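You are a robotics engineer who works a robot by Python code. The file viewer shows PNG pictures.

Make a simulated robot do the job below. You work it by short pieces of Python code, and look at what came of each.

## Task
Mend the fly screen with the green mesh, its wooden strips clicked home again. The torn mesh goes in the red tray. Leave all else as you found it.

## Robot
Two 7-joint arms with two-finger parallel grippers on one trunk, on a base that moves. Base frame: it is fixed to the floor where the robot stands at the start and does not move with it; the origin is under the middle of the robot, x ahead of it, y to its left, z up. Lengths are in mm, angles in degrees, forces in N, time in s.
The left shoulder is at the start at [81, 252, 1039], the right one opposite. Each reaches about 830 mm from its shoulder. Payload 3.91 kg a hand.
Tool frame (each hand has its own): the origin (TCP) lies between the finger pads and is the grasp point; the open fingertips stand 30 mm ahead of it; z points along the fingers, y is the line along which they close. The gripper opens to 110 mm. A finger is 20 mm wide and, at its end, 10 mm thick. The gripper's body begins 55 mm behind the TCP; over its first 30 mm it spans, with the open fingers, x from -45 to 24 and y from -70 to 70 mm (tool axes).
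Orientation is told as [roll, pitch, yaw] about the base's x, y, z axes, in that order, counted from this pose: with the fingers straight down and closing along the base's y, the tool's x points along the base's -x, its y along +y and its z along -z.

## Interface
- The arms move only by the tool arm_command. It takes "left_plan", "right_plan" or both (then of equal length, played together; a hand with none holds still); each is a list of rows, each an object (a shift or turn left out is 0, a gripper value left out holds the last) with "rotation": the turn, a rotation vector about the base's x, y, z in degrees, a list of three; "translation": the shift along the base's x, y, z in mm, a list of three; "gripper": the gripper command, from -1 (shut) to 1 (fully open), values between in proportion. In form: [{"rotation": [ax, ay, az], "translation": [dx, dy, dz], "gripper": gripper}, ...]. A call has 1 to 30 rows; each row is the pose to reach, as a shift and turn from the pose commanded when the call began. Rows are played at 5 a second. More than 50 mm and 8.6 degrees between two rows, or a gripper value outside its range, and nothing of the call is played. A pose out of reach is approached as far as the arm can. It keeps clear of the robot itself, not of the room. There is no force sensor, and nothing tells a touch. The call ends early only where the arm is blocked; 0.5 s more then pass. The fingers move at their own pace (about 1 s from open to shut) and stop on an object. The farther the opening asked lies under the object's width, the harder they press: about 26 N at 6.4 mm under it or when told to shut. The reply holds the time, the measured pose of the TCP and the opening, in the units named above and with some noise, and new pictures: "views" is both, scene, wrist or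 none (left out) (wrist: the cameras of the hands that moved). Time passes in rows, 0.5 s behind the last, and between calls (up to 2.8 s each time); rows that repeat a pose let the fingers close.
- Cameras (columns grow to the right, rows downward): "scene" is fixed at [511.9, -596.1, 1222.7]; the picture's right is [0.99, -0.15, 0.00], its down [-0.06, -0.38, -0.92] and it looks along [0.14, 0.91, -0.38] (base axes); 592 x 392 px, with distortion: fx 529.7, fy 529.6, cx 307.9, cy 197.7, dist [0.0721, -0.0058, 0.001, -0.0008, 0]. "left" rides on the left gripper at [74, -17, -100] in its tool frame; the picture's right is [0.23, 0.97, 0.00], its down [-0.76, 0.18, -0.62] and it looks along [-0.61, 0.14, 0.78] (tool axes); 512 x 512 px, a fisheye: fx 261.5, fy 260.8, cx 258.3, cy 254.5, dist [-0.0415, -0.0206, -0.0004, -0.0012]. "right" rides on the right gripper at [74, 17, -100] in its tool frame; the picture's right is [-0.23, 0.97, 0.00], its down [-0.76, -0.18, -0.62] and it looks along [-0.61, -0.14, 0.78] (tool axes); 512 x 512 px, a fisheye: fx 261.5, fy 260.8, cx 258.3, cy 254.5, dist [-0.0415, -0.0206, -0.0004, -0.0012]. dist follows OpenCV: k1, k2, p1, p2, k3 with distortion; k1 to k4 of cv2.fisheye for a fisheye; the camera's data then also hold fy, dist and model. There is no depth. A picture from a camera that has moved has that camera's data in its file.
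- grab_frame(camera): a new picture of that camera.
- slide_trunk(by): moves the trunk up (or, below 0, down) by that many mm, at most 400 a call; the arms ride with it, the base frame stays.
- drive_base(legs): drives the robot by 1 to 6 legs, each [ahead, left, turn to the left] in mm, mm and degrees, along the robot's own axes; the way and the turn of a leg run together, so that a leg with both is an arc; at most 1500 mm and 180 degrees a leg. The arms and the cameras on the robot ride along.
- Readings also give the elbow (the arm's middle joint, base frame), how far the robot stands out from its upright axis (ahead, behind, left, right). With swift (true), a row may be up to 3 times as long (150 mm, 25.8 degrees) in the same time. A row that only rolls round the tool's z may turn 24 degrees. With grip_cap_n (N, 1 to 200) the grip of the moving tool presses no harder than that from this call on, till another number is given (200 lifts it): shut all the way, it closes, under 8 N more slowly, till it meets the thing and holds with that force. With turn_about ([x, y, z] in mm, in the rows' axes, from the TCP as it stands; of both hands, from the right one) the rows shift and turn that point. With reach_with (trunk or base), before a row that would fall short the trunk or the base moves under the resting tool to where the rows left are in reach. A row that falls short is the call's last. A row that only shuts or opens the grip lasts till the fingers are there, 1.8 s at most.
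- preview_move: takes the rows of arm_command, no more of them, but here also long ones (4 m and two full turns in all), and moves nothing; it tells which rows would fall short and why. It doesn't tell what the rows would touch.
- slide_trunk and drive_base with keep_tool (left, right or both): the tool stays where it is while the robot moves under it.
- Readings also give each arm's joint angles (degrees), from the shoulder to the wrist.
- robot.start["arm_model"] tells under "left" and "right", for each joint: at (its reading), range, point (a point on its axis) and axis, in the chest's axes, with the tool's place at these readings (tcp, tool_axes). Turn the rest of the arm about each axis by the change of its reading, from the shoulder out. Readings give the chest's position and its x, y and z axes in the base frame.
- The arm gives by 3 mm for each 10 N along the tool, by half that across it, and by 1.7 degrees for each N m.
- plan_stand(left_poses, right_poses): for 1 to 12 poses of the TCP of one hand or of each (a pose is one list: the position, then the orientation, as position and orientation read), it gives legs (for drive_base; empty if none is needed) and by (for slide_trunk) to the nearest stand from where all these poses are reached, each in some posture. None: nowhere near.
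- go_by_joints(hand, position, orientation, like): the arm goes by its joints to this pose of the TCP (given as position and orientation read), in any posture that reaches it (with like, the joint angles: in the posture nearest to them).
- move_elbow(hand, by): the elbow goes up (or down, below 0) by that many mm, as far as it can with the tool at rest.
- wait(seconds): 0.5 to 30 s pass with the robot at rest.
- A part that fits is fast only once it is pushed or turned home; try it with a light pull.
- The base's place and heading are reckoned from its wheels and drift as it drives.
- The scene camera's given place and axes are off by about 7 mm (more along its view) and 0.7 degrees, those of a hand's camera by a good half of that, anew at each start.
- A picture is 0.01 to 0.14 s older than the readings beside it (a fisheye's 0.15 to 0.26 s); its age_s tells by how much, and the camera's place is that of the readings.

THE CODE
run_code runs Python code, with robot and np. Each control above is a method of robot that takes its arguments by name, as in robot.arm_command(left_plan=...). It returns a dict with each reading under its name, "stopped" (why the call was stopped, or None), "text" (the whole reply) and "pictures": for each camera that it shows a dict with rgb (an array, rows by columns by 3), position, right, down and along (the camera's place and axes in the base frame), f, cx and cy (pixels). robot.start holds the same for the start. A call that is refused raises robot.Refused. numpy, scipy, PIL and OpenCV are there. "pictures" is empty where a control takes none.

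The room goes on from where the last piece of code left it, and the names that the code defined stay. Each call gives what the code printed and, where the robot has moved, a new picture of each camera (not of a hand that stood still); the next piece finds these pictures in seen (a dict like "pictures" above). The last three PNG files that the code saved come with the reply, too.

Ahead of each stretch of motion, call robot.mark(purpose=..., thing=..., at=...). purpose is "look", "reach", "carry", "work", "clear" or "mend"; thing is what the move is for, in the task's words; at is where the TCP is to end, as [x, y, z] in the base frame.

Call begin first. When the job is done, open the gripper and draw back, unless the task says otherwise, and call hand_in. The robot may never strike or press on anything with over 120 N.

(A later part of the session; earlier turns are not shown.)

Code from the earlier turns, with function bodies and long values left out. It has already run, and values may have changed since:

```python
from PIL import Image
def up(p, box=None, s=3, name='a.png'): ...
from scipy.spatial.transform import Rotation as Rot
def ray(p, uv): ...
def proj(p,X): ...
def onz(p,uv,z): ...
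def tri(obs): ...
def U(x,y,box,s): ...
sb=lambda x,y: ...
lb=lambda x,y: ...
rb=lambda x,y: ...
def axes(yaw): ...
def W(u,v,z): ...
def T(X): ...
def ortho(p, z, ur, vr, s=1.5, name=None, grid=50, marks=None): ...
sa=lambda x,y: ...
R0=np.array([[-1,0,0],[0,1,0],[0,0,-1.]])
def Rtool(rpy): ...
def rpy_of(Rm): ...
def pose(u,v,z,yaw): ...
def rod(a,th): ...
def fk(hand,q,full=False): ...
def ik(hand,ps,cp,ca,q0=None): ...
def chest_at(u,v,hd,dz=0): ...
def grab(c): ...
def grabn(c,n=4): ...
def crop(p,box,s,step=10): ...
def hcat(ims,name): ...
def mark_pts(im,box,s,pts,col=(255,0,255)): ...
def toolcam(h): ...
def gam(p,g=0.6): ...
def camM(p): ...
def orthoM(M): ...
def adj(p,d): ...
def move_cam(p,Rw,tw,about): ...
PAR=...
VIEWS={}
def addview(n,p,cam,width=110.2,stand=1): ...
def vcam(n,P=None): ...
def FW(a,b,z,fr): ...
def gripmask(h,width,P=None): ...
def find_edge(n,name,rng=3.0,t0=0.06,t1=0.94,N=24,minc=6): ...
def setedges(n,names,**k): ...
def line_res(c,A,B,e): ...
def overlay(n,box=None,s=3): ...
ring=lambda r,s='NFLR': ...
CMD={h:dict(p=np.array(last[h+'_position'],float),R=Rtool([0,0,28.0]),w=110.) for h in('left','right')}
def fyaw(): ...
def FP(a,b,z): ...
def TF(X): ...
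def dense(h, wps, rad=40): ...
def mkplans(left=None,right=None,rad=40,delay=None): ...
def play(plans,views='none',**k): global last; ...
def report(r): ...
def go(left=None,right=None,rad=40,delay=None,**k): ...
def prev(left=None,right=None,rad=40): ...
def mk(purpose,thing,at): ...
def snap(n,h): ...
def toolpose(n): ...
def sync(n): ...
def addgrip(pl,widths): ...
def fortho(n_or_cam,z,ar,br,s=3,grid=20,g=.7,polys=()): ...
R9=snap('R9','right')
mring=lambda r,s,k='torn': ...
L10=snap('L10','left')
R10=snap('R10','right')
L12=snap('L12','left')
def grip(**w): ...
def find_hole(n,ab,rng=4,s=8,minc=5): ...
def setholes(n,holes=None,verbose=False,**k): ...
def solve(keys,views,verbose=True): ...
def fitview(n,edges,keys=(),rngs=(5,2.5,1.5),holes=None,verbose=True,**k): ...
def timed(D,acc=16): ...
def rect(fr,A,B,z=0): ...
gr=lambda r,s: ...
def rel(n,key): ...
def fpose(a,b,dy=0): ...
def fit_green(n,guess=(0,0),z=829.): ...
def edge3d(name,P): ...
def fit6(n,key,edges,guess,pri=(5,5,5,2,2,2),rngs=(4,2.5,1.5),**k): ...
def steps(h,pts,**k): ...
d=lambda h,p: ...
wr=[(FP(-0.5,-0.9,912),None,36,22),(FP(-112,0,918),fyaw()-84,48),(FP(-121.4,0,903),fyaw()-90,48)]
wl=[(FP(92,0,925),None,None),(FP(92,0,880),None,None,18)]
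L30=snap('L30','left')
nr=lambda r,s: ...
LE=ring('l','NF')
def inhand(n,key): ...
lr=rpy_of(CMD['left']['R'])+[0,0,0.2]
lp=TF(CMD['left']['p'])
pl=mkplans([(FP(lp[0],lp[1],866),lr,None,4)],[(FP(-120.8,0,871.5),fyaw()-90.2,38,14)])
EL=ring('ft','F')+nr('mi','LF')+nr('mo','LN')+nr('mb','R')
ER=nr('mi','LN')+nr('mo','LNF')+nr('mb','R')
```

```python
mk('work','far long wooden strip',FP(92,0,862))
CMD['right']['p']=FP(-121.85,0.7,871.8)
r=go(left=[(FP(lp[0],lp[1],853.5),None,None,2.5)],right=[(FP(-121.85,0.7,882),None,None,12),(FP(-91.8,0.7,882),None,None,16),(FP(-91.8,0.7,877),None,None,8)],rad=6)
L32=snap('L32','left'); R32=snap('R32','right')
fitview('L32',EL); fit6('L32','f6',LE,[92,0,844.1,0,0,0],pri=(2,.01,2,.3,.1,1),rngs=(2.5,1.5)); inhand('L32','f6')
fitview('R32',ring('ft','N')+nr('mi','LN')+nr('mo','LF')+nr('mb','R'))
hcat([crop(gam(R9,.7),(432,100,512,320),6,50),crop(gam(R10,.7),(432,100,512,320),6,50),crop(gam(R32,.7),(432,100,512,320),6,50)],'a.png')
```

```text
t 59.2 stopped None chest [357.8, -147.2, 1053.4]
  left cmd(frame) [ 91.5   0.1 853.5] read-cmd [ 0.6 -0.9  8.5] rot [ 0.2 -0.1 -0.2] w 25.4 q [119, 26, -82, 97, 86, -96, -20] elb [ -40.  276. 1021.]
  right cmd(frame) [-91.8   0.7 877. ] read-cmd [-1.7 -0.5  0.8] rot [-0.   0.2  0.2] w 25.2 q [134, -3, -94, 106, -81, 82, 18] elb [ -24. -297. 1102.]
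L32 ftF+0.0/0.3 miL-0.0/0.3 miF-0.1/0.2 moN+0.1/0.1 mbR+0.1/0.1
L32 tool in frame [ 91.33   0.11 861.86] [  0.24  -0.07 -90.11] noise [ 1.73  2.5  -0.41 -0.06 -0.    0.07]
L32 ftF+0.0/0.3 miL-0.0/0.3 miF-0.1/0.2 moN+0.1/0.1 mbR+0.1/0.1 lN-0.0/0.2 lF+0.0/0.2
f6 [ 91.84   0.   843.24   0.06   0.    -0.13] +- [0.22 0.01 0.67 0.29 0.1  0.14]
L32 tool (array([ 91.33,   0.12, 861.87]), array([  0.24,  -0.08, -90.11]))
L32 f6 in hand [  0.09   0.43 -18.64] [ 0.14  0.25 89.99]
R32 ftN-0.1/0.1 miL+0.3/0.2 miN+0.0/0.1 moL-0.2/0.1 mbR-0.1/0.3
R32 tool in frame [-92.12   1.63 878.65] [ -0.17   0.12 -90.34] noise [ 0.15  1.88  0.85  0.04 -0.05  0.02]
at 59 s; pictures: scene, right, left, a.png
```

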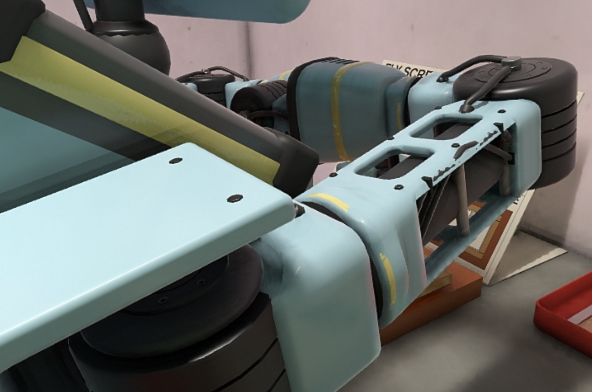

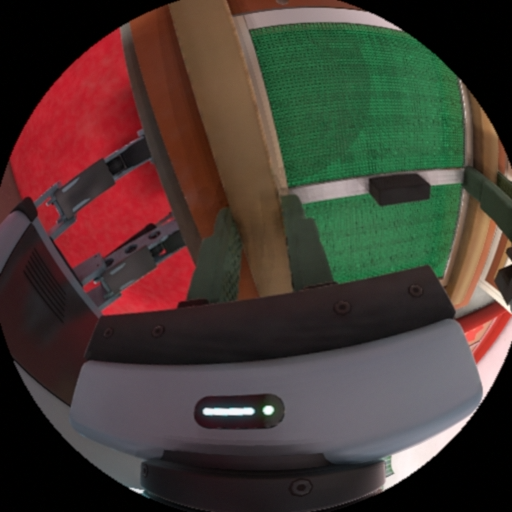

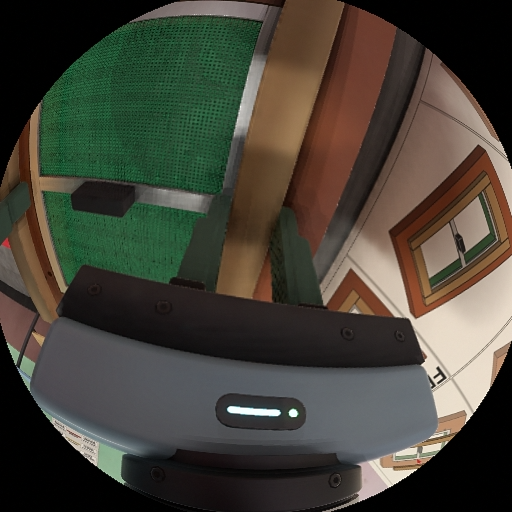

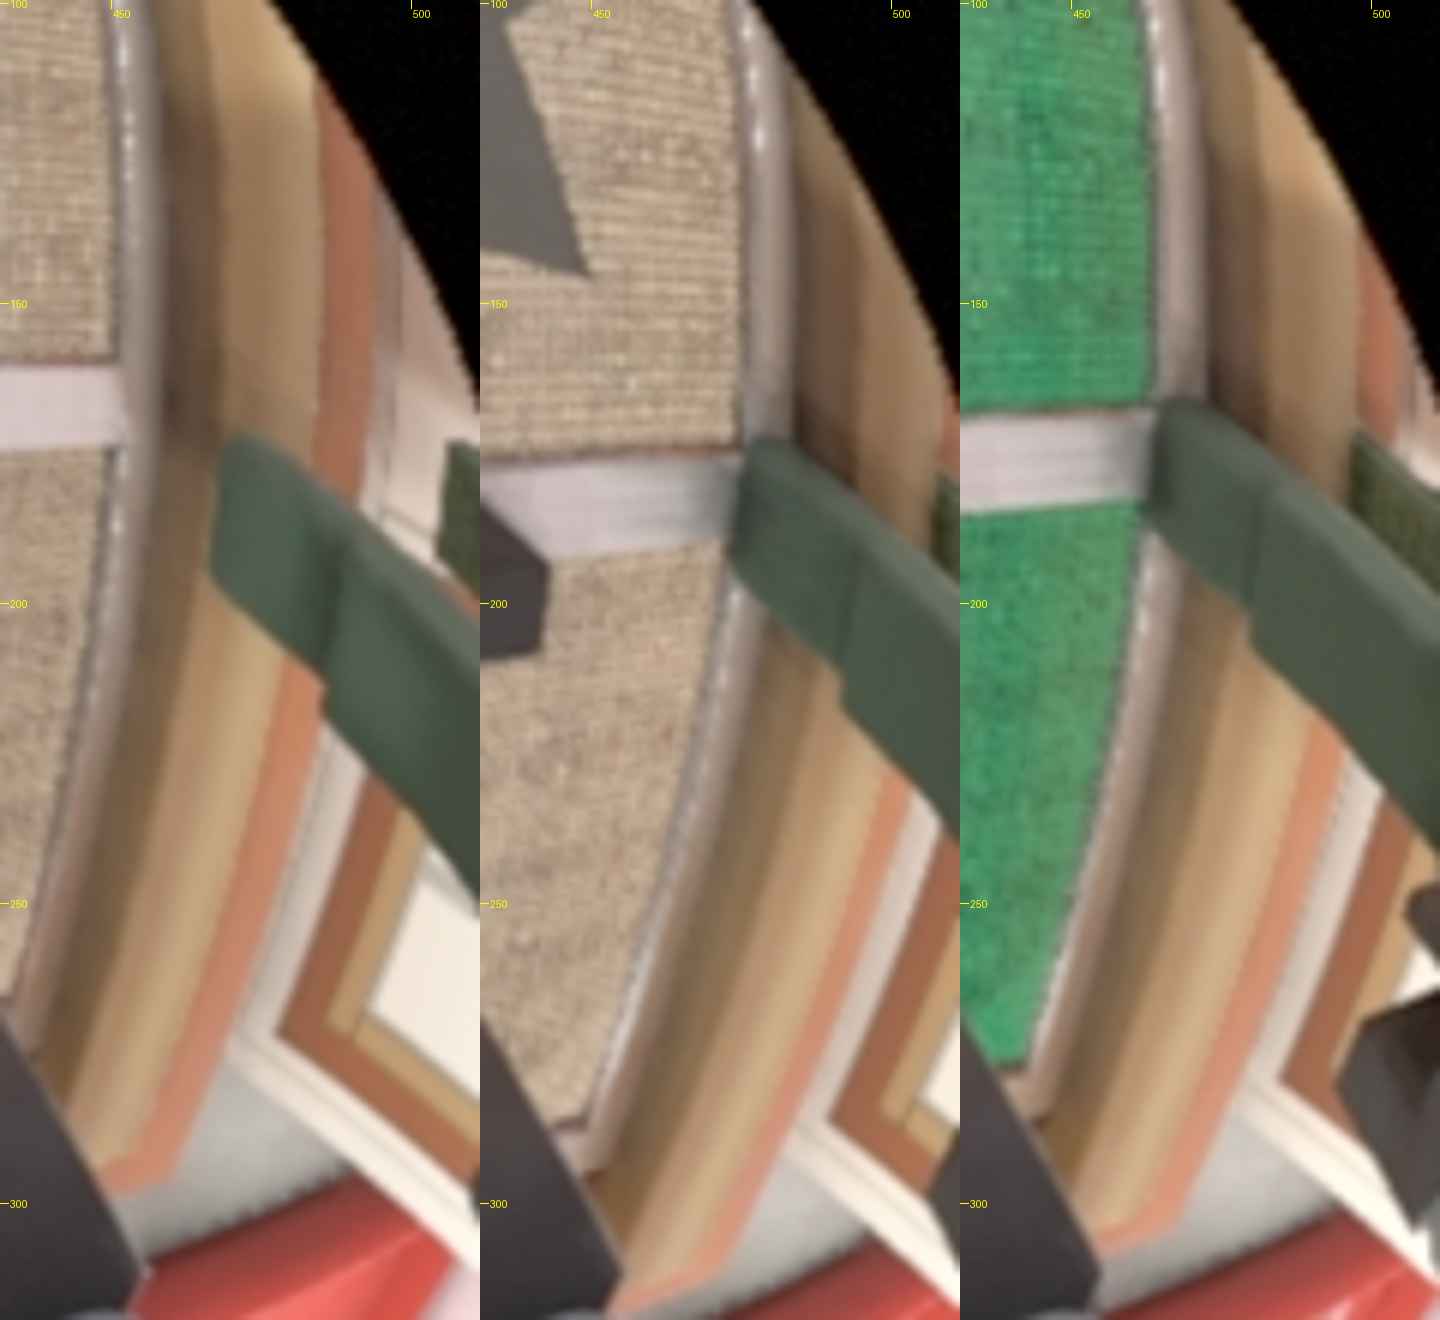

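```python
r=steps('left',[FP(lp[0],lp[1],860),FP(lp[0],lp[1],864),FP(lp[0],lp[1],864.6)])
L33=snap('L33','left'); R33=snap('R33','right')
fitview('L33',EL)
ER2=ring('ft','N')+nr('mi','LN')+nr('mo','L')+nr('mb','R')+ring('so','F')+ring('si','F')
fitview('R33',ER2); fit6('R33','n6',LE,[-92,0,860.5,0,0,0],pri=(2,.01,1,.3,.1,1),rngs=(3,1.5)); inhand('R33','n6')
VIEWS['R10']['obs']=[o for o in VIEWS['R10']['obs'] if o[0][0] not in('so','si')]
fit6('R10','n6',LE,[-92,0,844.1,0,0,0],pri=(2,.01,.5,.3,.1,1),rngs=(3,1.5)); inhand('R10','n6')
```

```text
t 60.1 stopped None chest [358.0, -148.4, 1052.5]
  left cmd(frame) [ 91.5   0.1 864.6] read-cmd [ 0.  -0.2 -0.4] rot [-0.   0.1 -0.4] w 25.4 q [119, 26, -82, 97, 87, -96, -20] elb [ -38.  278. 1022.]
  right cmd(frame) [-91.8   0.7 877. ] read-cmd [-0.8 -0.8 -0.7] rot [-0.1  0.3  0.2] w 25.2 q [134, -3, -94, 106, -81, 82, 18] elb [ -24. -297. 1102.]
L33 ftF-0.0/0.5 miL-0.1/0.3 miF-0.0/0.2 moN+0.1/0.1 mbR+0.1/0.2
L33 tool in frame [ 91.09  -0.4  863.83] [  0.12  -0.1  -90.14] noise [ 0.62  0.61  0.46 -0.05  0.01  0.07]
R33 ftN-0.0/0.1 miL+0.3/0.1 miN-0.1/0.1 moL-0.1/0.1 mbR-0.5/0.2 soF+0.0/0.2 siF+0.4/0.2
R33 tool in frame [-91.83   1.47 876.7 ] [ -0.49   0.3  -90.49] noise [-0.01  1.49 -0.06  0.09  0.19 -0.15]
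R33 ftN-0.0/0.1 miL+0.3/0.1 miN-0.1/0.1 moL-0.1/0.1 mbR-0.5/0.2 soF+0.0/0.2 siF+0.4/0.2 lN+0.0/0.1 lF-0.4/0.8
n6 [-92.04  -0.   859.98  -0.06  -0.    -0.18] +- [0.25 0.01 0.66 0.28 0.1  0.14]
R33 tool (array([-91.82,   1.46, 876.73]), array([ -0.49,   0.3 , -90.49]))
R33 n6 in hand [  1.55  -0.06 -16.75] [-0.36 -0.49 90.31]
R10 ftN-0.0/0.1 miL+0.0/0.2 mbR-0.1/0.5 lN-0.1/0.1 lF+0.1/0.1
n6 [-92.03  -0.   844.4    0.09   0.    -0.04] +- [0.25 0.01 0.41 0.26 0.1  0.14]
R10 tool (array([-91.95,   0.75, 862.78]), array([  0.09,  -0.11, -90.3 ]))
R10 n6 in hand [  0.71  -0.11 -18.38] [ 0.21  0.1  90.26]
at 60 s; pictures: scene
```

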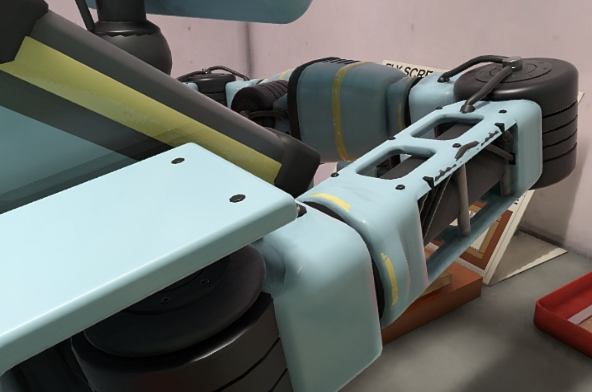

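```python
fit6('L33','f6',LE,[92,0,845,0,0,0],pri=(2,.01,2,.3,.1,1),rngs=(2.5,1.5)); inhand('L33','f6')
for n in('R32','R33'):
    fitview(n,ring('ft','N')+nr('mi','LN')+nr('mo','L')+nr('mb','R'))
    fit6(n,'f6',LE,[92,0,844.5,0,0,0],pri=(.2,.01,3,.5,.05,.1),rngs=(3,1.5))
R33b=grabn('right',8)
hcat([crop(gam(R32,.7),(432,100,512,320),7,50),crop(gam(R33b,.7),(432,100,512,320),7,50)],'a.png')
Image.fromarray(np.clip(abs(L32['rgb'].astype(int)-L33['rgb'])*5,0,255).astype(np.uint8)).resize((1024,1024)).save('b.png')
```

```text
L33 ftF-0.0/0.5 miL-0.1/0.3 miF-0.0/0.2 moN+0.1/0.1 mbR+0.1/0.2 lN-0.0/0.1 lF+0.1/0.1
f6 [ 91.52   0.   845.16   0.08  -0.    -0.18] +- [0.21 0.01 0.66 0.28 0.1  0.14]
L33 tool (array([ 91.1 ,  -0.39, 863.84]), array([  0.12,  -0.11, -90.14]))
L33 f6 in hand [ -0.43   0.38 -18.68] [ 0.19  0.12 89.96]
R32 ftN-0.1/0.1 miL+0.3/0.2 miN+0.0/0.1 moL-0.2/0.1 mbR-0.1/0.3
R32 tool in frame [-92.12   1.63 878.65] [ -0.17   0.12 -90.34] noise [ 0.15  1.88  0.85  0.04 -0.05  0.02]
R32 ftN-0.1/0.1 miL+0.3/0.2 miN+0.0/0.1 moL-0.2/0.1 mbR-0.1/0.3 lN+0.1/0.5 lF+0.0/0.3
f6 [ 92.    -0.   844.53   0.23   0.    -0.01] +- [0.2  0.01 0.47 0.26 0.05 0.1 ]
R32 tool (array([-92.12,   1.64, 878.66]), array([ -0.17,   0.11, -90.34]))
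R33 ftN-0.1/0.1 miL+0.2/0.1 miN+0.1/0.1 moL-0.1/0.2 mbR-0.1/0.3
R33 tool in frame [-91.76   1.48 877.21] [ -0.3    0.14 -90.34] noise [-0.15  1.49  0.3   0.04 -0.06 -0.  ]
R33 ftN-0.1/0.1 miL+0.2/0.1 miN+0.1/0.1 moL-0.1/0.2 mbR-0.1/0.3 lN+0.0/0.5 lF-0.1/0.3
f6 [ 92.01  -0.   846.12   0.33   0.    -0.01] +- [0.2  0.01 0.52 0.31 0.05 0.1 ]
R33 tool (array([-91.77,   1.49, 877.22]), array([ -0.29,   0.12, -90.33]))
at 60 s; pictures: a.png, b.png
```

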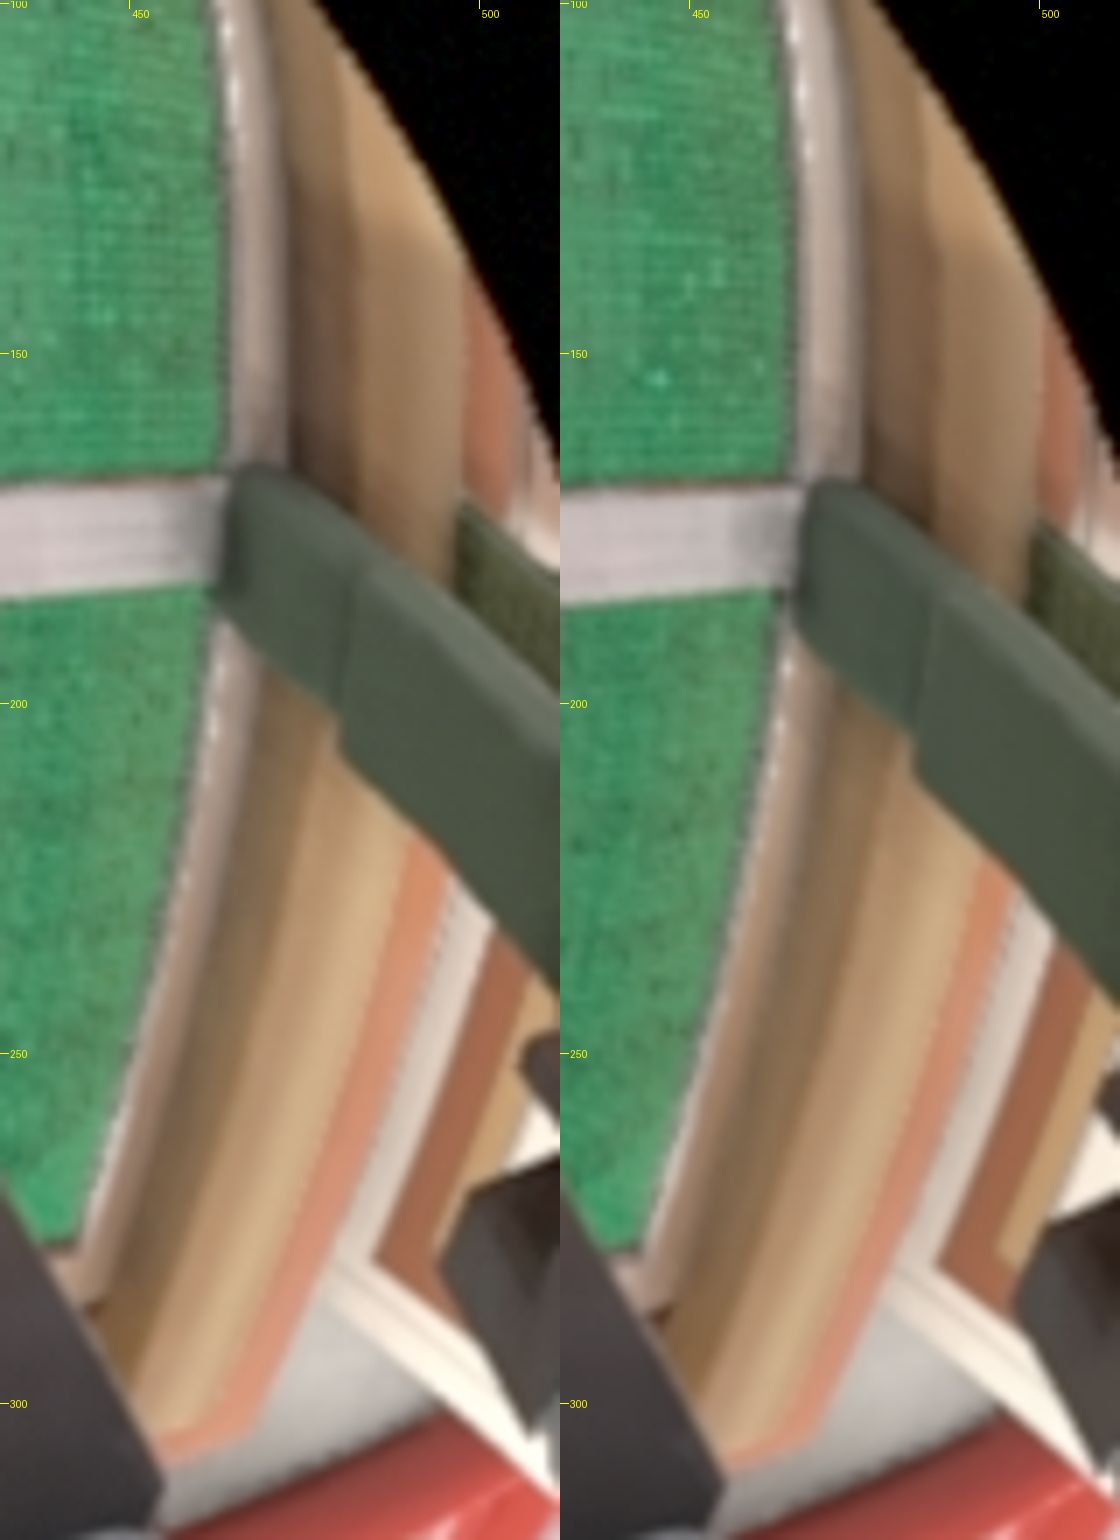

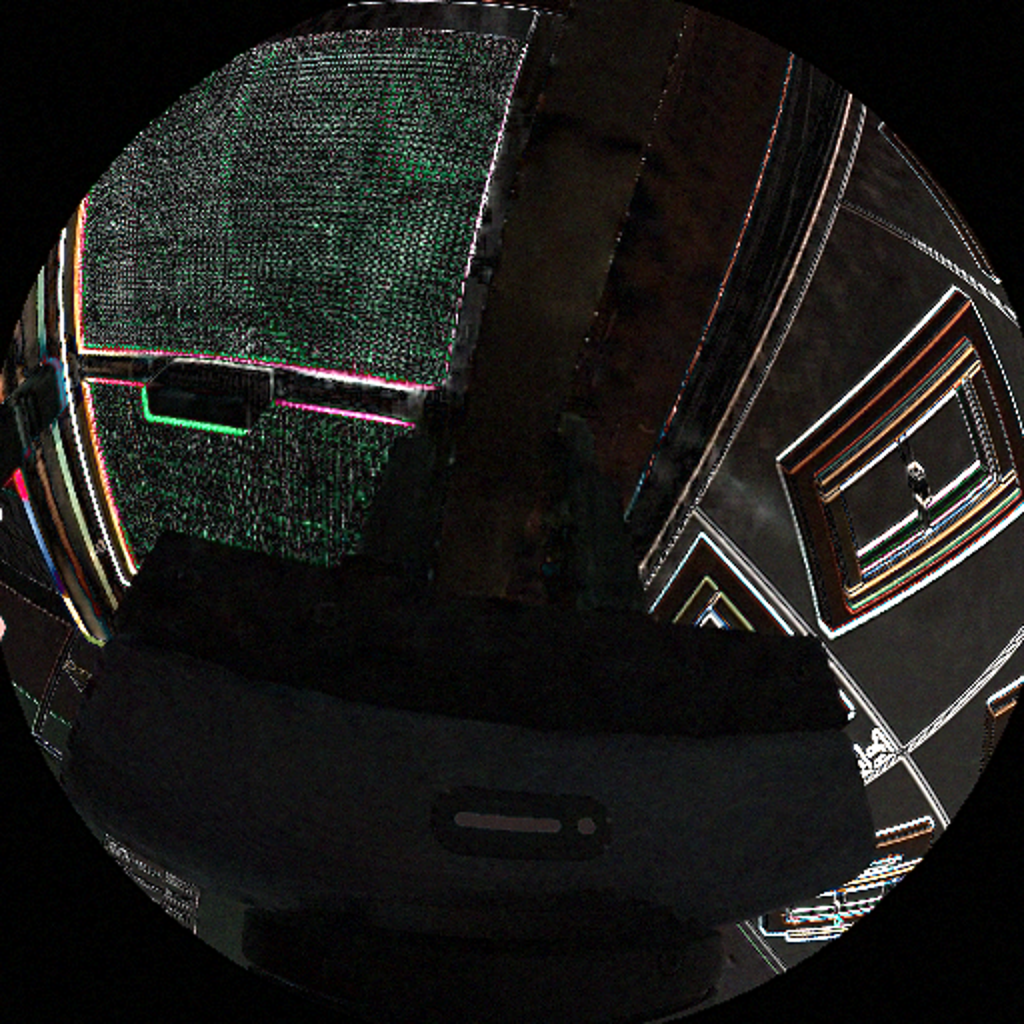

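```python
sync('R33'); rp=TF(CMD['right']['p']); rr=rpy_of(CMD['right']['R'])+[0,0,0.15]
rx,ry=rp[0]-0.0,rp[1]-0.7
mk('work','long wooden strips',FP(-92,0,862))
pl=mkplans(None,[(FP(rx,ry,874),rr,None,3),(FP(rx,ry,866),None,None,4)],rad=1)
N=len(pl['right_plan'])
pl['left_plan']=[dict(translation=d('left',FP(lp[0],lp[1],864.6+2.2*min(1,(i+1)/(N-1))))) for i in range(N)]
r=play(pl)
L34=snap('L34','left'); R34=snap('R34','right')
ER3=ring('ft','N')+nr('mi','LN')+nr('mo','L')+nr('mb','R')
fitview('L34',EL); fitview('R34',ER3)
```

```text
t 61.4 stopped None chest [358.0, -148.4, 1052.6]
  left cmd(frame) [ 91.5   0.1 866.8] read-cmd [-0.7  1.3  0.1] rot [ 0.   0.  -0.3] w 25.4 q [119, 26, -82, 97, 87, -96, -20] elb [ -43.  281. 1023.]
  right cmd(frame) [-91.8   0.8 866. ] read-cmd [ 0.6 -0.6 -0.2] rot [-0.  -0.   0.2] w 25.2 q [133, -3, -95, 106, -82, 82, 19] elb [ -23. -299. 1096.]
L34 ftF+0.0/0.3 miL-0.0/0.2 miF-0.0/0.1 moN+0.1/0.2 mbR+0.0/0.1
L34 tool in frame [ 91.89   0.74 866.99] [  0.11  -0.09 -90.14] noise [ 0.49  0.98 -0.76 -0.05 -0.04  0.03]
R34 ftN-0.2/0.2 miL+0.1/0.2 miN+0.1/0.1 mbR-0.2/0.4
R34 tool in frame [-91.35  -0.   866.72] [ -0.26   0.2  -90.35] noise [ 1.21  1.48  0.3   0.05 -0.11 -0.03]
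at 61 s; pictures: scene, right
```

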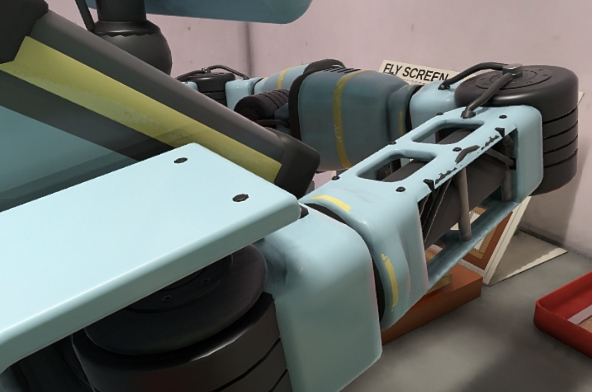

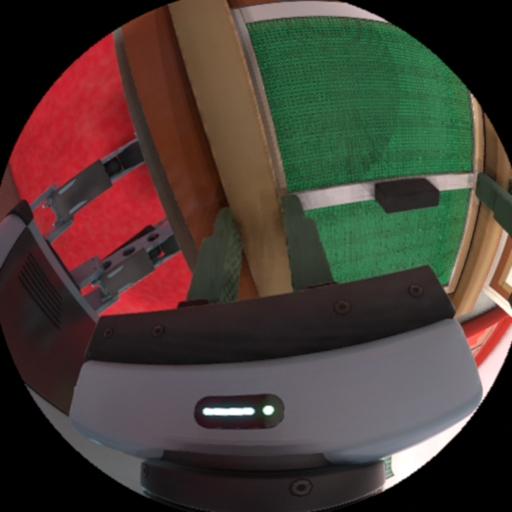

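```python
mk('mend','far long wooden strip',FP(92,0,876))
r=go(left=[(FP(lp[0],lp[1],876.5),None,None,5)],right=[(FP(rx,ry,861),None,None,2)])
L35=snap('L35','left'); R35=snap('R35','right')
fitview('L35',EL); fitview('R35',ER3)
fit6('L35','n6',LE,[-92,0,844.5,0,0,0],pri=(.2,.01,3,.5,.05,.1),rngs=(3,1.5))
```

```text
t 62.3 stopped None chest [357.8, -148.3, 1052.6]
  left cmd(frame) [ 91.5   0.1 876.5] read-cmd [0.  1.4 0.2] rot [ 0.   0.  -0.3] w 25.4 q [120, 26, -82, 97, 88, -97, -20] elb [ -38.  277. 1028.]
  right cmd(frame) [-91.8   0.8 861. ] read-cmd [ 0.  -2.6  0.3] rot [0.1 0.  0.2] w 25.2 q [133, -3, -96, 106, -82, 81, 19] elb [ -22. -301. 1091.]
L35 ftF+0.1/0.2 miL+0.0/0.1 miF-0.0/0.2 moL-0.0/0.1 moN-0.0/0.9 mbR+0.0/0.2
L35 tool in frame [ 91.67   0.99 875.47] [  0.16  -0.15 -90.2 ] noise [ 0.28  0.25 -0.58 -0.09 -0.02 -0.01]
R35 ftN-0.1/0.1 miL+0.1/0.1 miN+0.2/0.2 mbR-0.1/0.1
R35 tool in frame [-91.44   0.14 863.16] [ -0.13   0.13 -90.33] noise [-0.94  1.56  0.69  0.06 -0.09 -0.02]
L35 ftF+0.1/0.2 miL+0.0/0.1 miF-0.0/0.2 moL+0.0/0.1 moN-0.1/0.8 mbR+0.0/0.2 lN+0.2/0.2 lF-0.2/0.6
n6 [-92.02  -0.   845.51   0.46  -0.     0.01] +- [0.2  0.01 0.4  0.26 0.05 0.1 ]
L35 tool (array([ 91.68,   1.02, 875.47]), array([  0.15,  -0.17, -90.21]))
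at 62 s; pictures: scene, right, left
```

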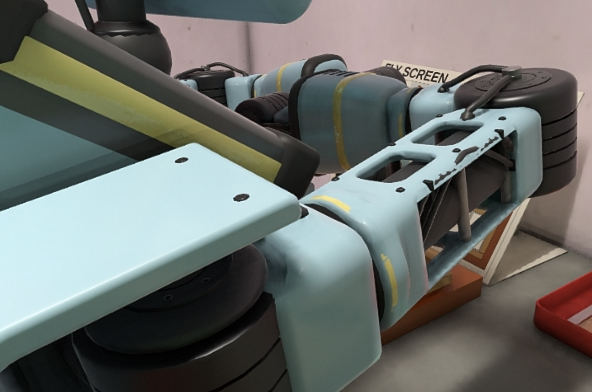

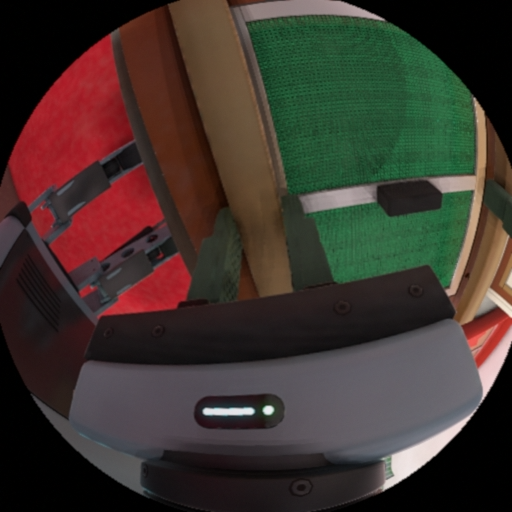

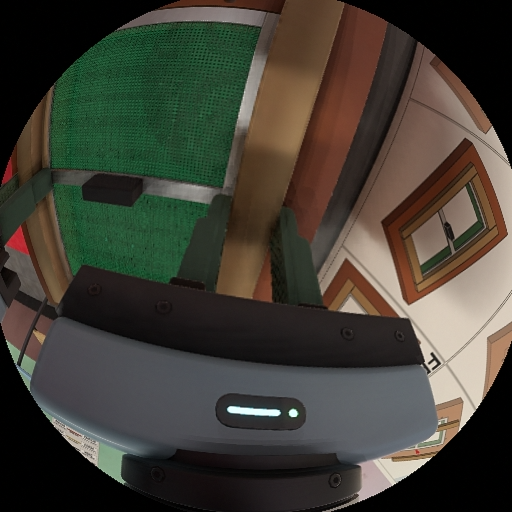

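```python
mk('work','near long wooden strip',FP(-92,0,862))
r=go(right=[(FP(rx,ry,850.5),None,None,3)])
L36=snap('L36','left'); R36=snap('R36','right')
fitview('R36',ER3); fit6('R36','n6',LE,[-92,0,844.1,0,0,0],pri=(2,.01,2,.3,.1,1),rngs=(2.5,1.5)); inhand('R36','n6')
fitview('L36',ring('ft','F')+nr('mi','LF')+nr('mo','L')+nr('mb','R'))
fit6('L36','n6',LE,[-92,0,844.5,0,0,0],pri=(.2,.01,3,.5,.05,.1),rngs=(3,1.5))
```

```text
t 63.6 stopped None chest [357.3, -148.3, 1051.6]
  left cmd(frame) [ 91.5   0.1 876.5] read-cmd [0.1 1.  0.6] rot [ 0.1  0.1 -0.3] w 25.4 q [120, 26, -82, 97, 88, -97, -20] elb [ -35.  277. 1026.]
  right cmd(frame) [-91.8   0.8 850.5] read-cmd [ 0.2 -2.5 10.6] rot [-0.1  0.4  0.2] w 25.2 q [132, -3, -96, 106, -82, 81, 18] elb [ -21. -298. 1090.]
R36 ftN-0.3/0.1 miL+0.1/0.3 miN+0.1/0.1 mbR-0.1/0.1
R36 tool in frame [-91.33   0.14 862.54] [ -0.59   0.06 -90.23] noise [ 0.42  1.48 -0.87  0.06 -0.12 -0.04]
R36 ftN-0.3/0.1 miL+0.1/0.3 miN+0.1/0.1 mbR-0.1/0.1 lN-0.0/0.1 lF+0.0/0.1
n6 [-91.61   0.   845.17  -0.02   0.    -0.  ] +- [0.21 0.01 0.65 0.28 0.1  0.14]
R36 tool (array([-91.34,   0.14, 862.53]), array([ -0.59,   0.06, -90.23]))
R36 n6 in hand [  0.16  -0.09 -17.35] [-0.09 -0.59 90.23]
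L36 ftF-0.0/0.2 miL+0.1/0.2 miF-0.0/0.2 moL-0.1/0.1 mbR-0.0/0.4
L36 tool in frame [ 90.85   0.64 876.48] [  0.21  -0.07 -90.18] noise [-0.33 -0.03  0.02 -0.03 -0.    0.01]
L36 ftF-0.0/0.2 miL+0.0/0.2 miF-0.0/0.2 moL-0.1/0.1 mbR+0.0/0.4 lN+0.1/0.3 lF-0.4/0.6
n6 [-92.02  -0.   844.41   0.23  -0.     0.01] +- [0.2  0.01 0.46 0.26 0.05 0.1 ]
L36 tool (array([ 90.87,   0.65, 876.48]), array([  0.19,  -0.09, -90.18]))
at 64 s; pictures: scene
```

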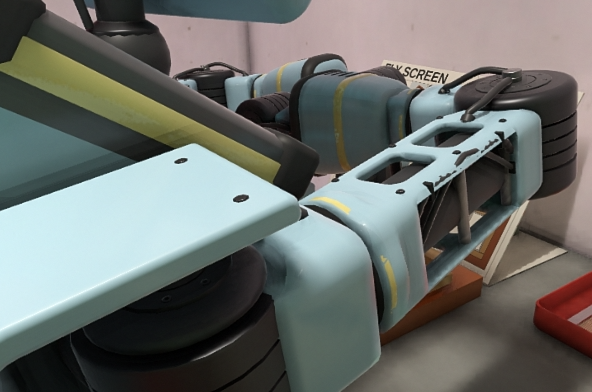

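```python
r=steps('right',[FP(rx,ry,z) for z in(856,860.5,862.5,863.4,863.5)])
L37=snap('L37','left'); R37=snap('R37','right')
fitview('R37',ER3); fit6('R37','n6',LE,[-92,0,844.1,0,0,0],pri=(2,.01,2,.3,.1,1),rngs=(2.5,1.5)); inhand('R37','n6')
EL4=ring('ft','F')+nr('mi','LF')+nr('mo','L')+nr('mb','R')
fitview('L37',EL4)
fit6('L37','n6',LE,[-92,0,844.5,0,0,0],pri=(.2,.01,3,.5,.05,.1),rngs=(3,1.5))
hcat([crop(gam(L36,.6),(0,100,90,310),7,50),crop(gam(L37,.6),(0,100,90,310),7,50)],'a.png')
```

```text
t 64.7 stopped None chest [359.3, -146.5, 1052.5]
  left cmd(frame) [ 91.5   0.1 876.5] read-cmd [ 0.3 -0.4 -0.4] rot [ 0.   0.  -0.3] w 25.4 q [120, 26, -81, 97, 88, -97, -20] elb [ -35.  277. 1026.]
  right cmd(frame) [-91.8   0.8 863.5] read-cmd [ 1.2 -2.7 -0.3] rot [ 0.2 -0.1  0.1] w 25.2 q [133, -3, -95, 107, -83, 81, 19] elb [ -24. -300. 1092.]
R37 ftN-0.2/0.1 miL+0.1/0.2 miN+0.1/0.1 mbR-0.1/0.2
R37 tool in frame [-91.11  -0.15 863.28] [ -0.08   0.23 -90.32] noise [ 0.38  1.83 -1.14  0.05 -0.04  0.  ]
R37 ftN-0.2/0.1 miL+0.1/0.2 miN+0.1/0.1 mbR-0.1/0.2 lN-0.0/0.1 lF+0.1/0.1
n6 [-91.22  -0.   845.87   0.01   0.    -0.06] +- [0.2  0.01 0.65 0.28 0.1  0.13]
R37 tool (array([-91.12,  -0.15, 863.26]), array([ -0.07,   0.24, -90.32]))
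R37 n6 in hand [ -0.08  -0.08 -17.39] [-0.22 -0.07 90.25]
L37 ftF-0.0/0.2 miL-0.0/0.2 miF-0.0/0.2 moL+0.1/0.2 mbR-0.0/0.3
L37 tool in frame [ 92.43   1.12 876.37] [  0.13  -0.1  -90.11] noise [ 0.84  0.77  0.2   0.02 -0.04 -0.04]
L37 ftF-0.0/0.2 miL-0.0/0.2 miF+0.0/0.2 moL+0.1/0.2 mbR-0.0/0.3 lN+0.2/0.4 lF-0.2/0.6
n6 [-92.02  -0.   845.22   0.33  -0.     0.01] +- [0.2  0.01 0.47 0.27 0.05 0.1 ]
L37 tool (array([ 92.45,   1.14, 876.36]), array([  0.11,  -0.12, -90.11]))
at 65 s; pictures: scene, a.png
```

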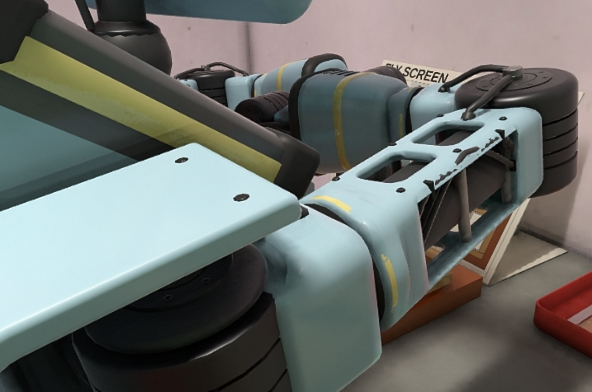

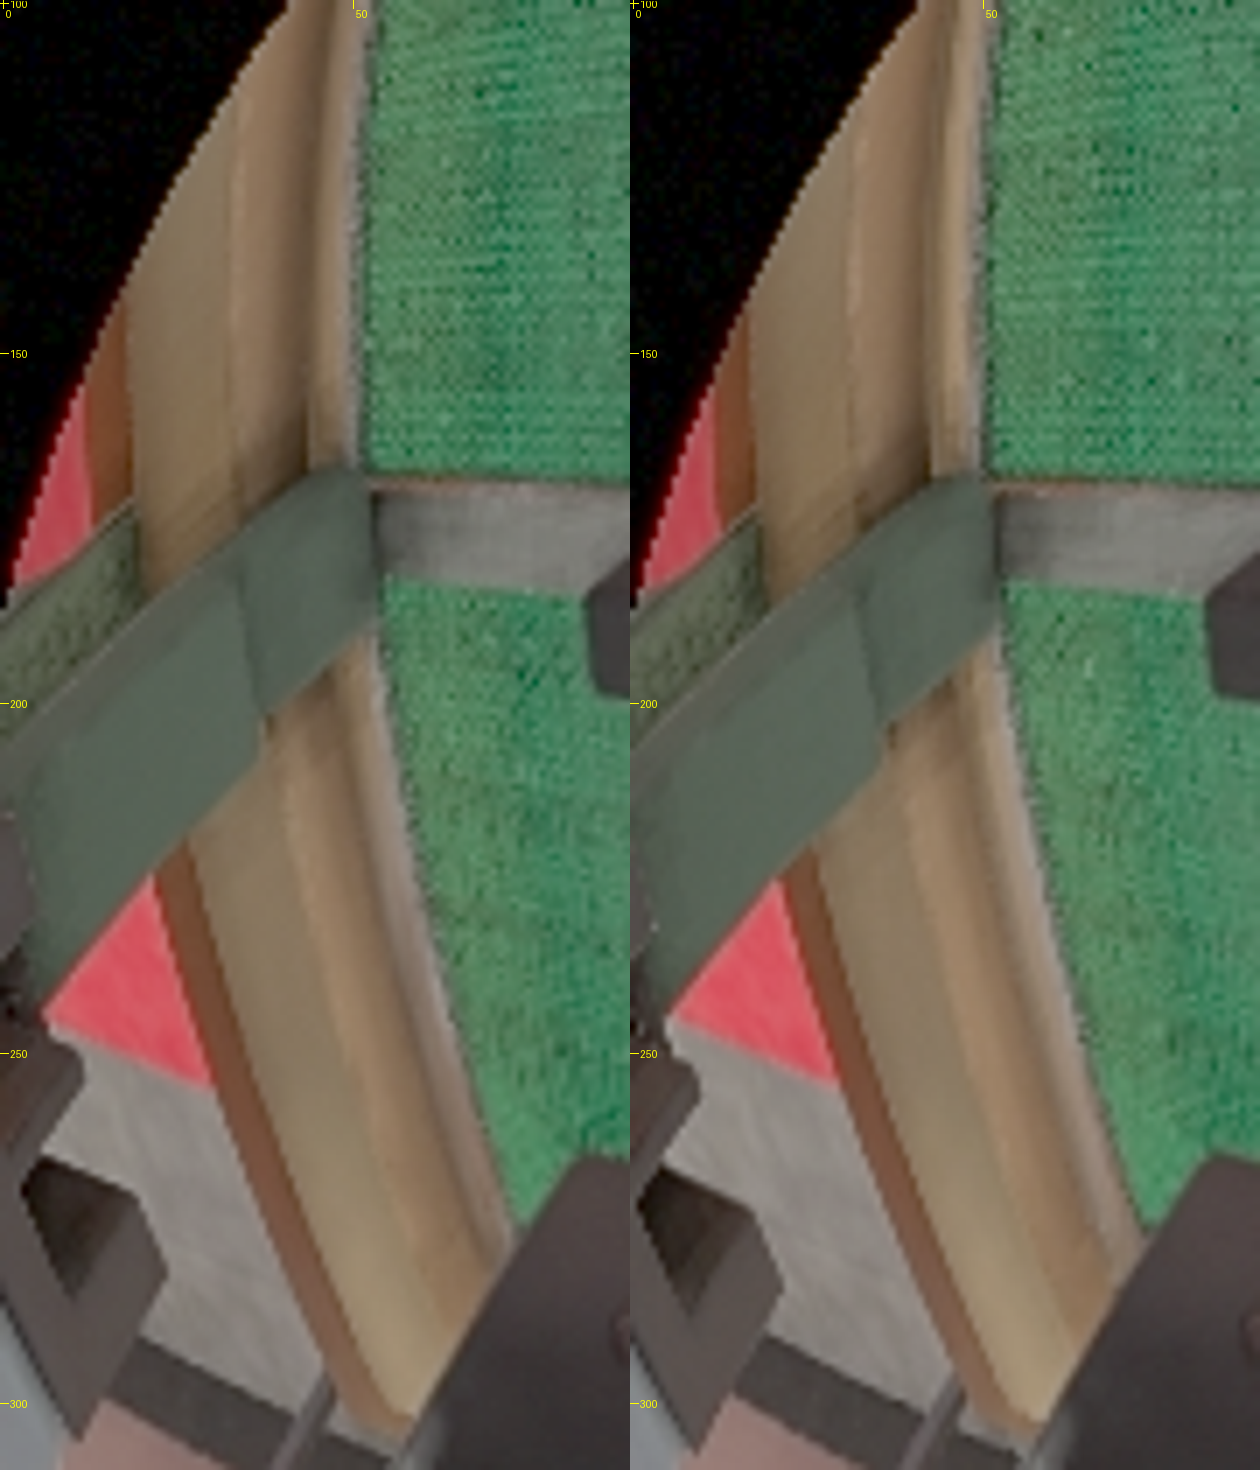

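```python
for n in('L9','L10'):
    fitview(n,ring('ft','F')+mring('mi','L')+mring('mb','R')+ring('so','F')+ring('si','F'),verbose=False)
    fit6(n,'n6',LE,[-92,0,844.5,0,0,0],pri=(.2,.01,3,.5,.05,.1),rngs=(3,1.5))
r=steps('right',[FP(rx,ry,z) for z in(864.3,864.6)])
L38=snap('L38','left'); R38=snap('R38','right')
fitview('R38',ER3); fitview('L38',EL4)
fit6('L38','n6',LE,[-92,0,844.5,0,0,0],pri=(.2,.01,3,.5,.05,.1),rngs=(3,1.5))
```

```text
L9 tool in frame [ 94.96   1.58 894.59] [ -0.36  -0.09 -89.93] noise [ 0.84  1.07  0.87  0.   -0.04  0.09]
L9 ftF-0.1/0.1 miL-0.0/0.2 mbR+0.0/0.6 soF-0.1/0.3 siF+0.1/0.2 lN+0.3/0.3 lF-0.6/0.6
n6 [-92.02  -0.   844.46   0.5   -0.01   0.02] +- [0.2  0.01 0.5  0.26 0.05 0.1 ]
L9 tool (array([ 94.99,   1.61, 894.59]), array([ -0.39,  -0.12, -89.94]))
L10 tool in frame [ 91.3    0.04 861.95] [  0.16   0.01 -90.13] noise [ 0.52  1.08  0.22  0.06 -0.11  0.06]
L10 ftF-0.1/0.3 miL-0.1/0.2 mbR+0.1/0.3 soF-0.1/0.1 siF+0.3/0.2 lN+0.2/0.2 lF-0.7/0.8
n6 [-92.02  -0.   845.28   0.66  -0.01   0.01] +- [0.2  0.01 0.55 0.3  0.05 0.1 ]
L10 tool (array([ 91.31,   0.07, 861.96]), array([  0.14,  -0.03, -90.14]))
t 65.2 stopped None chest [359.3, -146.8, 1052.5]
  left cmd(frame) [ 91.5   0.1 876.5] read-cmd [ 0.3 -0.7 -0.4] rot [ 0.   0.  -0.3] w 25.4 q [120, 26, -82, 97, 88, -97, -20] elb [ -35.  277. 1026.]
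  right cmd(frame) [-91.8   0.8 864.6] read-cmd [ 0.2 -1.3  0.6] rot [ 0.  -0.1  0.1] w 25.2 q [133, -3, -95, 106, -82, 82, 19] elb [ -22. -299. 1093.]
R38 ftN-0.2/0.1 miL+0.1/0.2 miN+0.2/0.1 mbR-0.1/0.1
R38 tool in frame [-91.41  -0.13 863.82] [ -0.08   0.25 -90.35] noise [-0.29  1.12 -2.19  0.06 -0.07 -0.02]
L38 ftF-0.0/0.2 miL-0.1/0.2 miF+0.0/0.2 moL+0.0/0.1 mbR-0.0/0.2
L38 tool in frame [ 92.44   1.01 876.2 ] [  0.14  -0.08 -90.14] noise [ 0.95  0.97  0.06  0.04 -0.05 -0.07]
L38 ftF-0.0/0.2 miL-0.1/0.2 miF+0.0/0.2 moL+0.0/0.1 mbR+0.0/0.2 lN+0.2/0.2 lF-0.6/0.6
n6 [-92.02  -0.   845.74   0.21  -0.     0.  ] +- [0.2  0.01 0.45 0.27 0.05 0.1 ]
L38 tool (array([ 92.47,   1.02, 876.18]), array([  0.12,  -0.08, -90.14]))
at 65 s; pictures: scene
```

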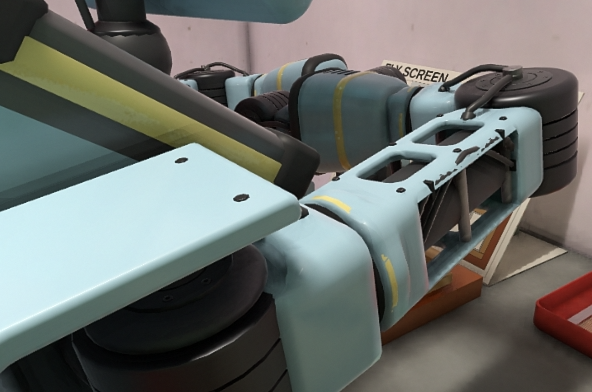

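```python
for i in range(3):
    g=robot.grab_frame(camera='right'); print({k:v for k,v in g.items() if k not in('pictures',)},g['pictures']['right']['age_s'])
r=robot.wait(seconds=0.5); last=r; report(r)
L39=snap('L39','left'); R39=snap('R39','right')
fitview('R39',ER3); fitview('L39',EL4)
fit6('L39','n6',LE,[-92,0,844.5,0,0,0],pri=(.2,.01,3,.5,.05,.1),rngs=(3,1.5))
```

```text
{'stopped': None, 'text': 'taken', 'taken': ''} 0.245
{'stopped': None, 'text': 'taken', 'taken': ''} 0.245
{'stopped': None, 'text': 'taken', 'taken': ''} 0.245
t 65.7 stopped None chest [359.3, -146.7, 1052.5]
  left cmd(frame) [ 91.5   0.1 876.5] read-cmd [ 0.3 -0.6 -0.5] rot [ 0.   0.  -0.3] w 25.4 q [120, 26, -82, 97, 88, -97, -20] elb [ -35.  277. 1026.]
  right cmd(frame) [-91.8   0.8 864.6] read-cmd [ 0.2 -1.3  0.6] rot [ 0.  -0.1  0.1] w 25.2 q [133, -3, -95, 106, -82, 82, 19] elb [ -22. -299. 1093.]
R39 ftN-0.1/0.1 miL+0.1/0.2 miN+0.1/0.1 mbR-0.1/0.2
R39 tool in frame [-91.31  -0.17 864.61] [ -0.13   0.21 -90.34] noise [-0.16  1.1  -1.45  0.04 -0.06 -0.02]
L39 ftF-0.0/0.2 miL-0.0/0.2 miF+0.0/0.2 moL-0.0/0.2 mbR+0.0/0.2
L39 tool in frame [ 92.46   0.96 876.17] [  0.14  -0.1  -90.11] noise [ 0.97  0.83  0.11  0.03 -0.07 -0.04]
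L39 ftF-0.0/0.2 miL-0.0/0.2 miF+0.1/0.2 moL-0.0/0.2 mbR+0.0/0.2 lN+0.1/0.5 lF-0.3/0.5
n6 [-92.02  -0.   846.26   0.15  -0.     0.  ] +- [0.2  0.01 0.45 0.27 0.05 0.1 ]
L39 tool (array([ 92.48,   0.97, 876.16]), array([  0.13,  -0.1 , -90.11]))
at 66 s; pictures: scene
```

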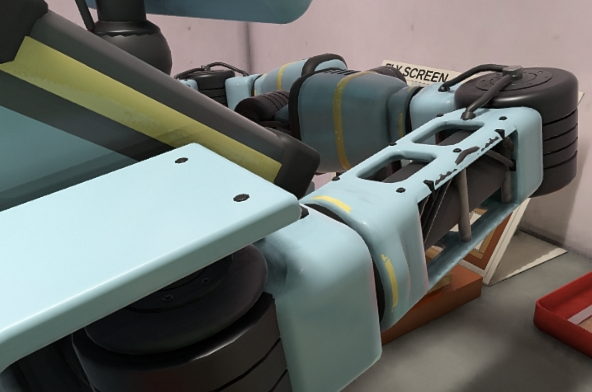

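```python
sync('L39'); 
mk('work','far long wooden strip',FP(92,0,862))
lx,ly=91.45,0.05
r=steps('left',[FP(lx,ly,z) for z in(874.5,871,867,863,859,855,851.5,848.5,847,847,847,847,847)])
L40=snap('L40','left'); R40=snap('R40','right')
fitview('L40',EL4); fit6('L40','f6',LE,[92,0,844.1,0,0,0],pri=(2,.01,2,.3,.1,1),rngs=(2.5,1.5)); inhand('L40','f6')
fitview('R40',ER3); fit6('R40','f6',LE,[92,0,844.5,0,0,0],pri=(.2,.01,3,.5,.05,.1),rngs=(3,1.5))
```

```text
t 68.4 stopped None chest [357.2, -148.5, 1051.7]
  left cmd(frame) [ 91.4   0.1 847. ] read-cmd [ 0.3 -1.1 14.5] rot [ 0.4 -0.5 -0.1] w 25.4 q [118, 26, -82, 97, 86, -96, -20] elb [ -40.  274. 1017.]
  right cmd(frame) [-91.8   0.8 864.6] read-cmd [-0.4 -1.1  0.2] rot [ 0.1 -0.2  0.1] w 25.2 q [133, -3, -95, 106, -82, 82, 19] elb [ -22. -300. 1093.]
L40 ftF+0.2/0.4 miL+0.1/0.3 miF-0.1/0.2 mbR-0.1/0.5
L40 tool in frame [ 91.1    0.19 861.63] [  0.8    0.   -90.02] noise [ 0.13  1.8  -0.11 -0.05  0.03  0.07]
L40 ftF+0.2/0.4 miL+0.1/0.3 miF-0.1/0.2 mbR-0.1/0.5 lN-0.0/0.2 lF+0.1/0.1
f6 [ 91.67   0.   843.61   0.05   0.    -0.18] +- [0.21 0.01 0.68 0.28 0.1  0.14]
L40 tool (array([ 91.1 ,   0.2 , 861.65]), array([  0.8 ,  -0.01, -90.02]))
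L40 f6 in hand [  0.19   0.32 -18.04] [ 0.05  0.8  89.83]
R40 ftN-0.2/0.2 miL+0.1/0.2 miN+0.1/0.1 mbR-0.1/0.3
R40 tool in frame [-92.25   0.18 864.69] [  0.04   0.18 -90.39] noise [-0.57  1.   -0.28  0.05 -0.07  0.01]
R40 ftN-0.2/0.2 miL+0.1/0.2 miN+0.1/0.1 mbR-0.1/0.3 lN+0.0/0.4 lF-0.1/0.1
f6 [ 92.01  -0.   844.64   0.27   0.    -0.01] +- [0.2  0.01 0.51 0.29 0.05 0.1 ]
R40 tool (array([-92.26,   0.19, 864.69]), array([  0.05,   0.16, -90.38]))
at 68 s; pictures: scene, left
```

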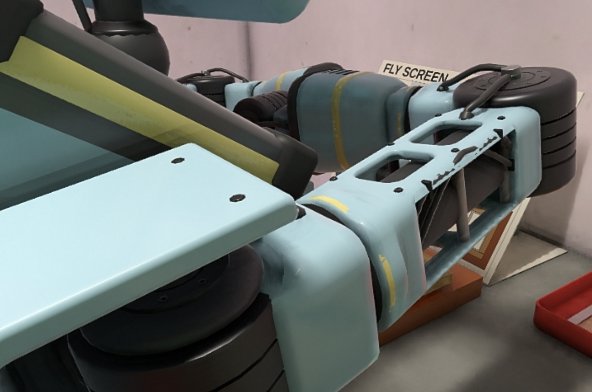

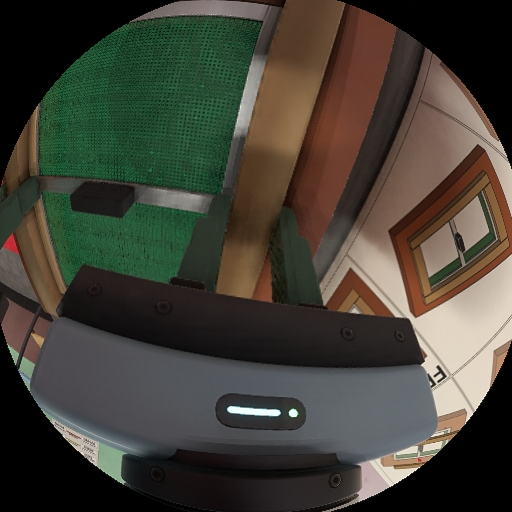

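```python
r=steps('left',[FP(lx,ly,z) for z in(852,857,860.5,862.3,863.2,863.5,863.5,863.5)])
L41=snap('L41','left'); R41=snap('R41','right')
fitview('L41',EL4); fit6('L41','f6',LE,[92,0,844.1,0,0,0],pri=(2,.01,2,.3,.1,1),rngs=(2.5,1.5)); inhand('L41','f6')
fitview('R41',ER3); fit6('R41','f6',LE,[92,0,844.5,0,0,0],pri=(.2,.01,3,.5,.05,.1),rngs=(3,1.5))
```

```text
t 70.1 stopped None chest [359.6, -149.1, 1053.0]
  left cmd(frame) [ 91.4   0.1 863.5] read-cmd [-0.8 -0.7  0.9] rot [ 0.2  0.  -0. ] w 25.4 q [119, 26, -82, 98, 86, -97, -20] elb [ -39.  280. 1019.]
  right cmd(frame) [-91.8   0.8 864.6] read-cmd [ 0.2 -1.6 -0.9] rot [ 0.  -0.1  0.1] w 25.2 q [133, -3, -95, 106, -82, 82, 19] elb [ -19. -302. 1095.]
L41 ftF+0.0/0.2 miL+0.0/0.3 miF-0.1/0.2 mbR-0.0/0.2
L41 tool in frame [ 90.97   0.31 863.63] [  0.23  -0.01 -89.89] noise [ 0.79  2.11 -0.14 -0.   -0.02  0.02]
L41 ftF+0.0/0.2 miL+0.0/0.3 miF-0.1/0.2 mbR-0.1/0.2 lN-0.1/0.2 lF+0.0/0.2
f6 [ 91.47  -0.   845.11   0.12  -0.    -0.01] +- [0.21 0.01 0.67 0.28 0.1  0.14]
L41 tool (array([ 90.98,   0.32, 863.63]), array([  0.23,  -0.02, -89.89]))
L41 f6 in hand [  0.32   0.41 -18.53] [ 0.14  0.23 89.89]
R41 ftN-0.2/0.1 miL+0.1/0.1 miN+0.1/0.1 mbR-0.2/0.3
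R41 tool in frame [-91.2    0.04 864.71] [ -0.21   0.13 -90.35] noise [ 1.19  1.05 -0.19  0.05 -0.11 -0.03]
R41 ftN-0.2/0.1 miL+0.1/0.1 miN+0.1/0.1 mbR-0.2/0.3 lN+0.2/0.6 lF-0.1/0.1
f6 [ 92.02  -0.   846.28   0.18   0.    -0.  ] +- [0.2  0.01 0.52 0.3  0.05 0.1 ]
R41 tool (array([-91.21,   0.05, 864.71]), array([ -0.2 ,   0.12, -90.35]))
at 70 s; pictures: scene
```

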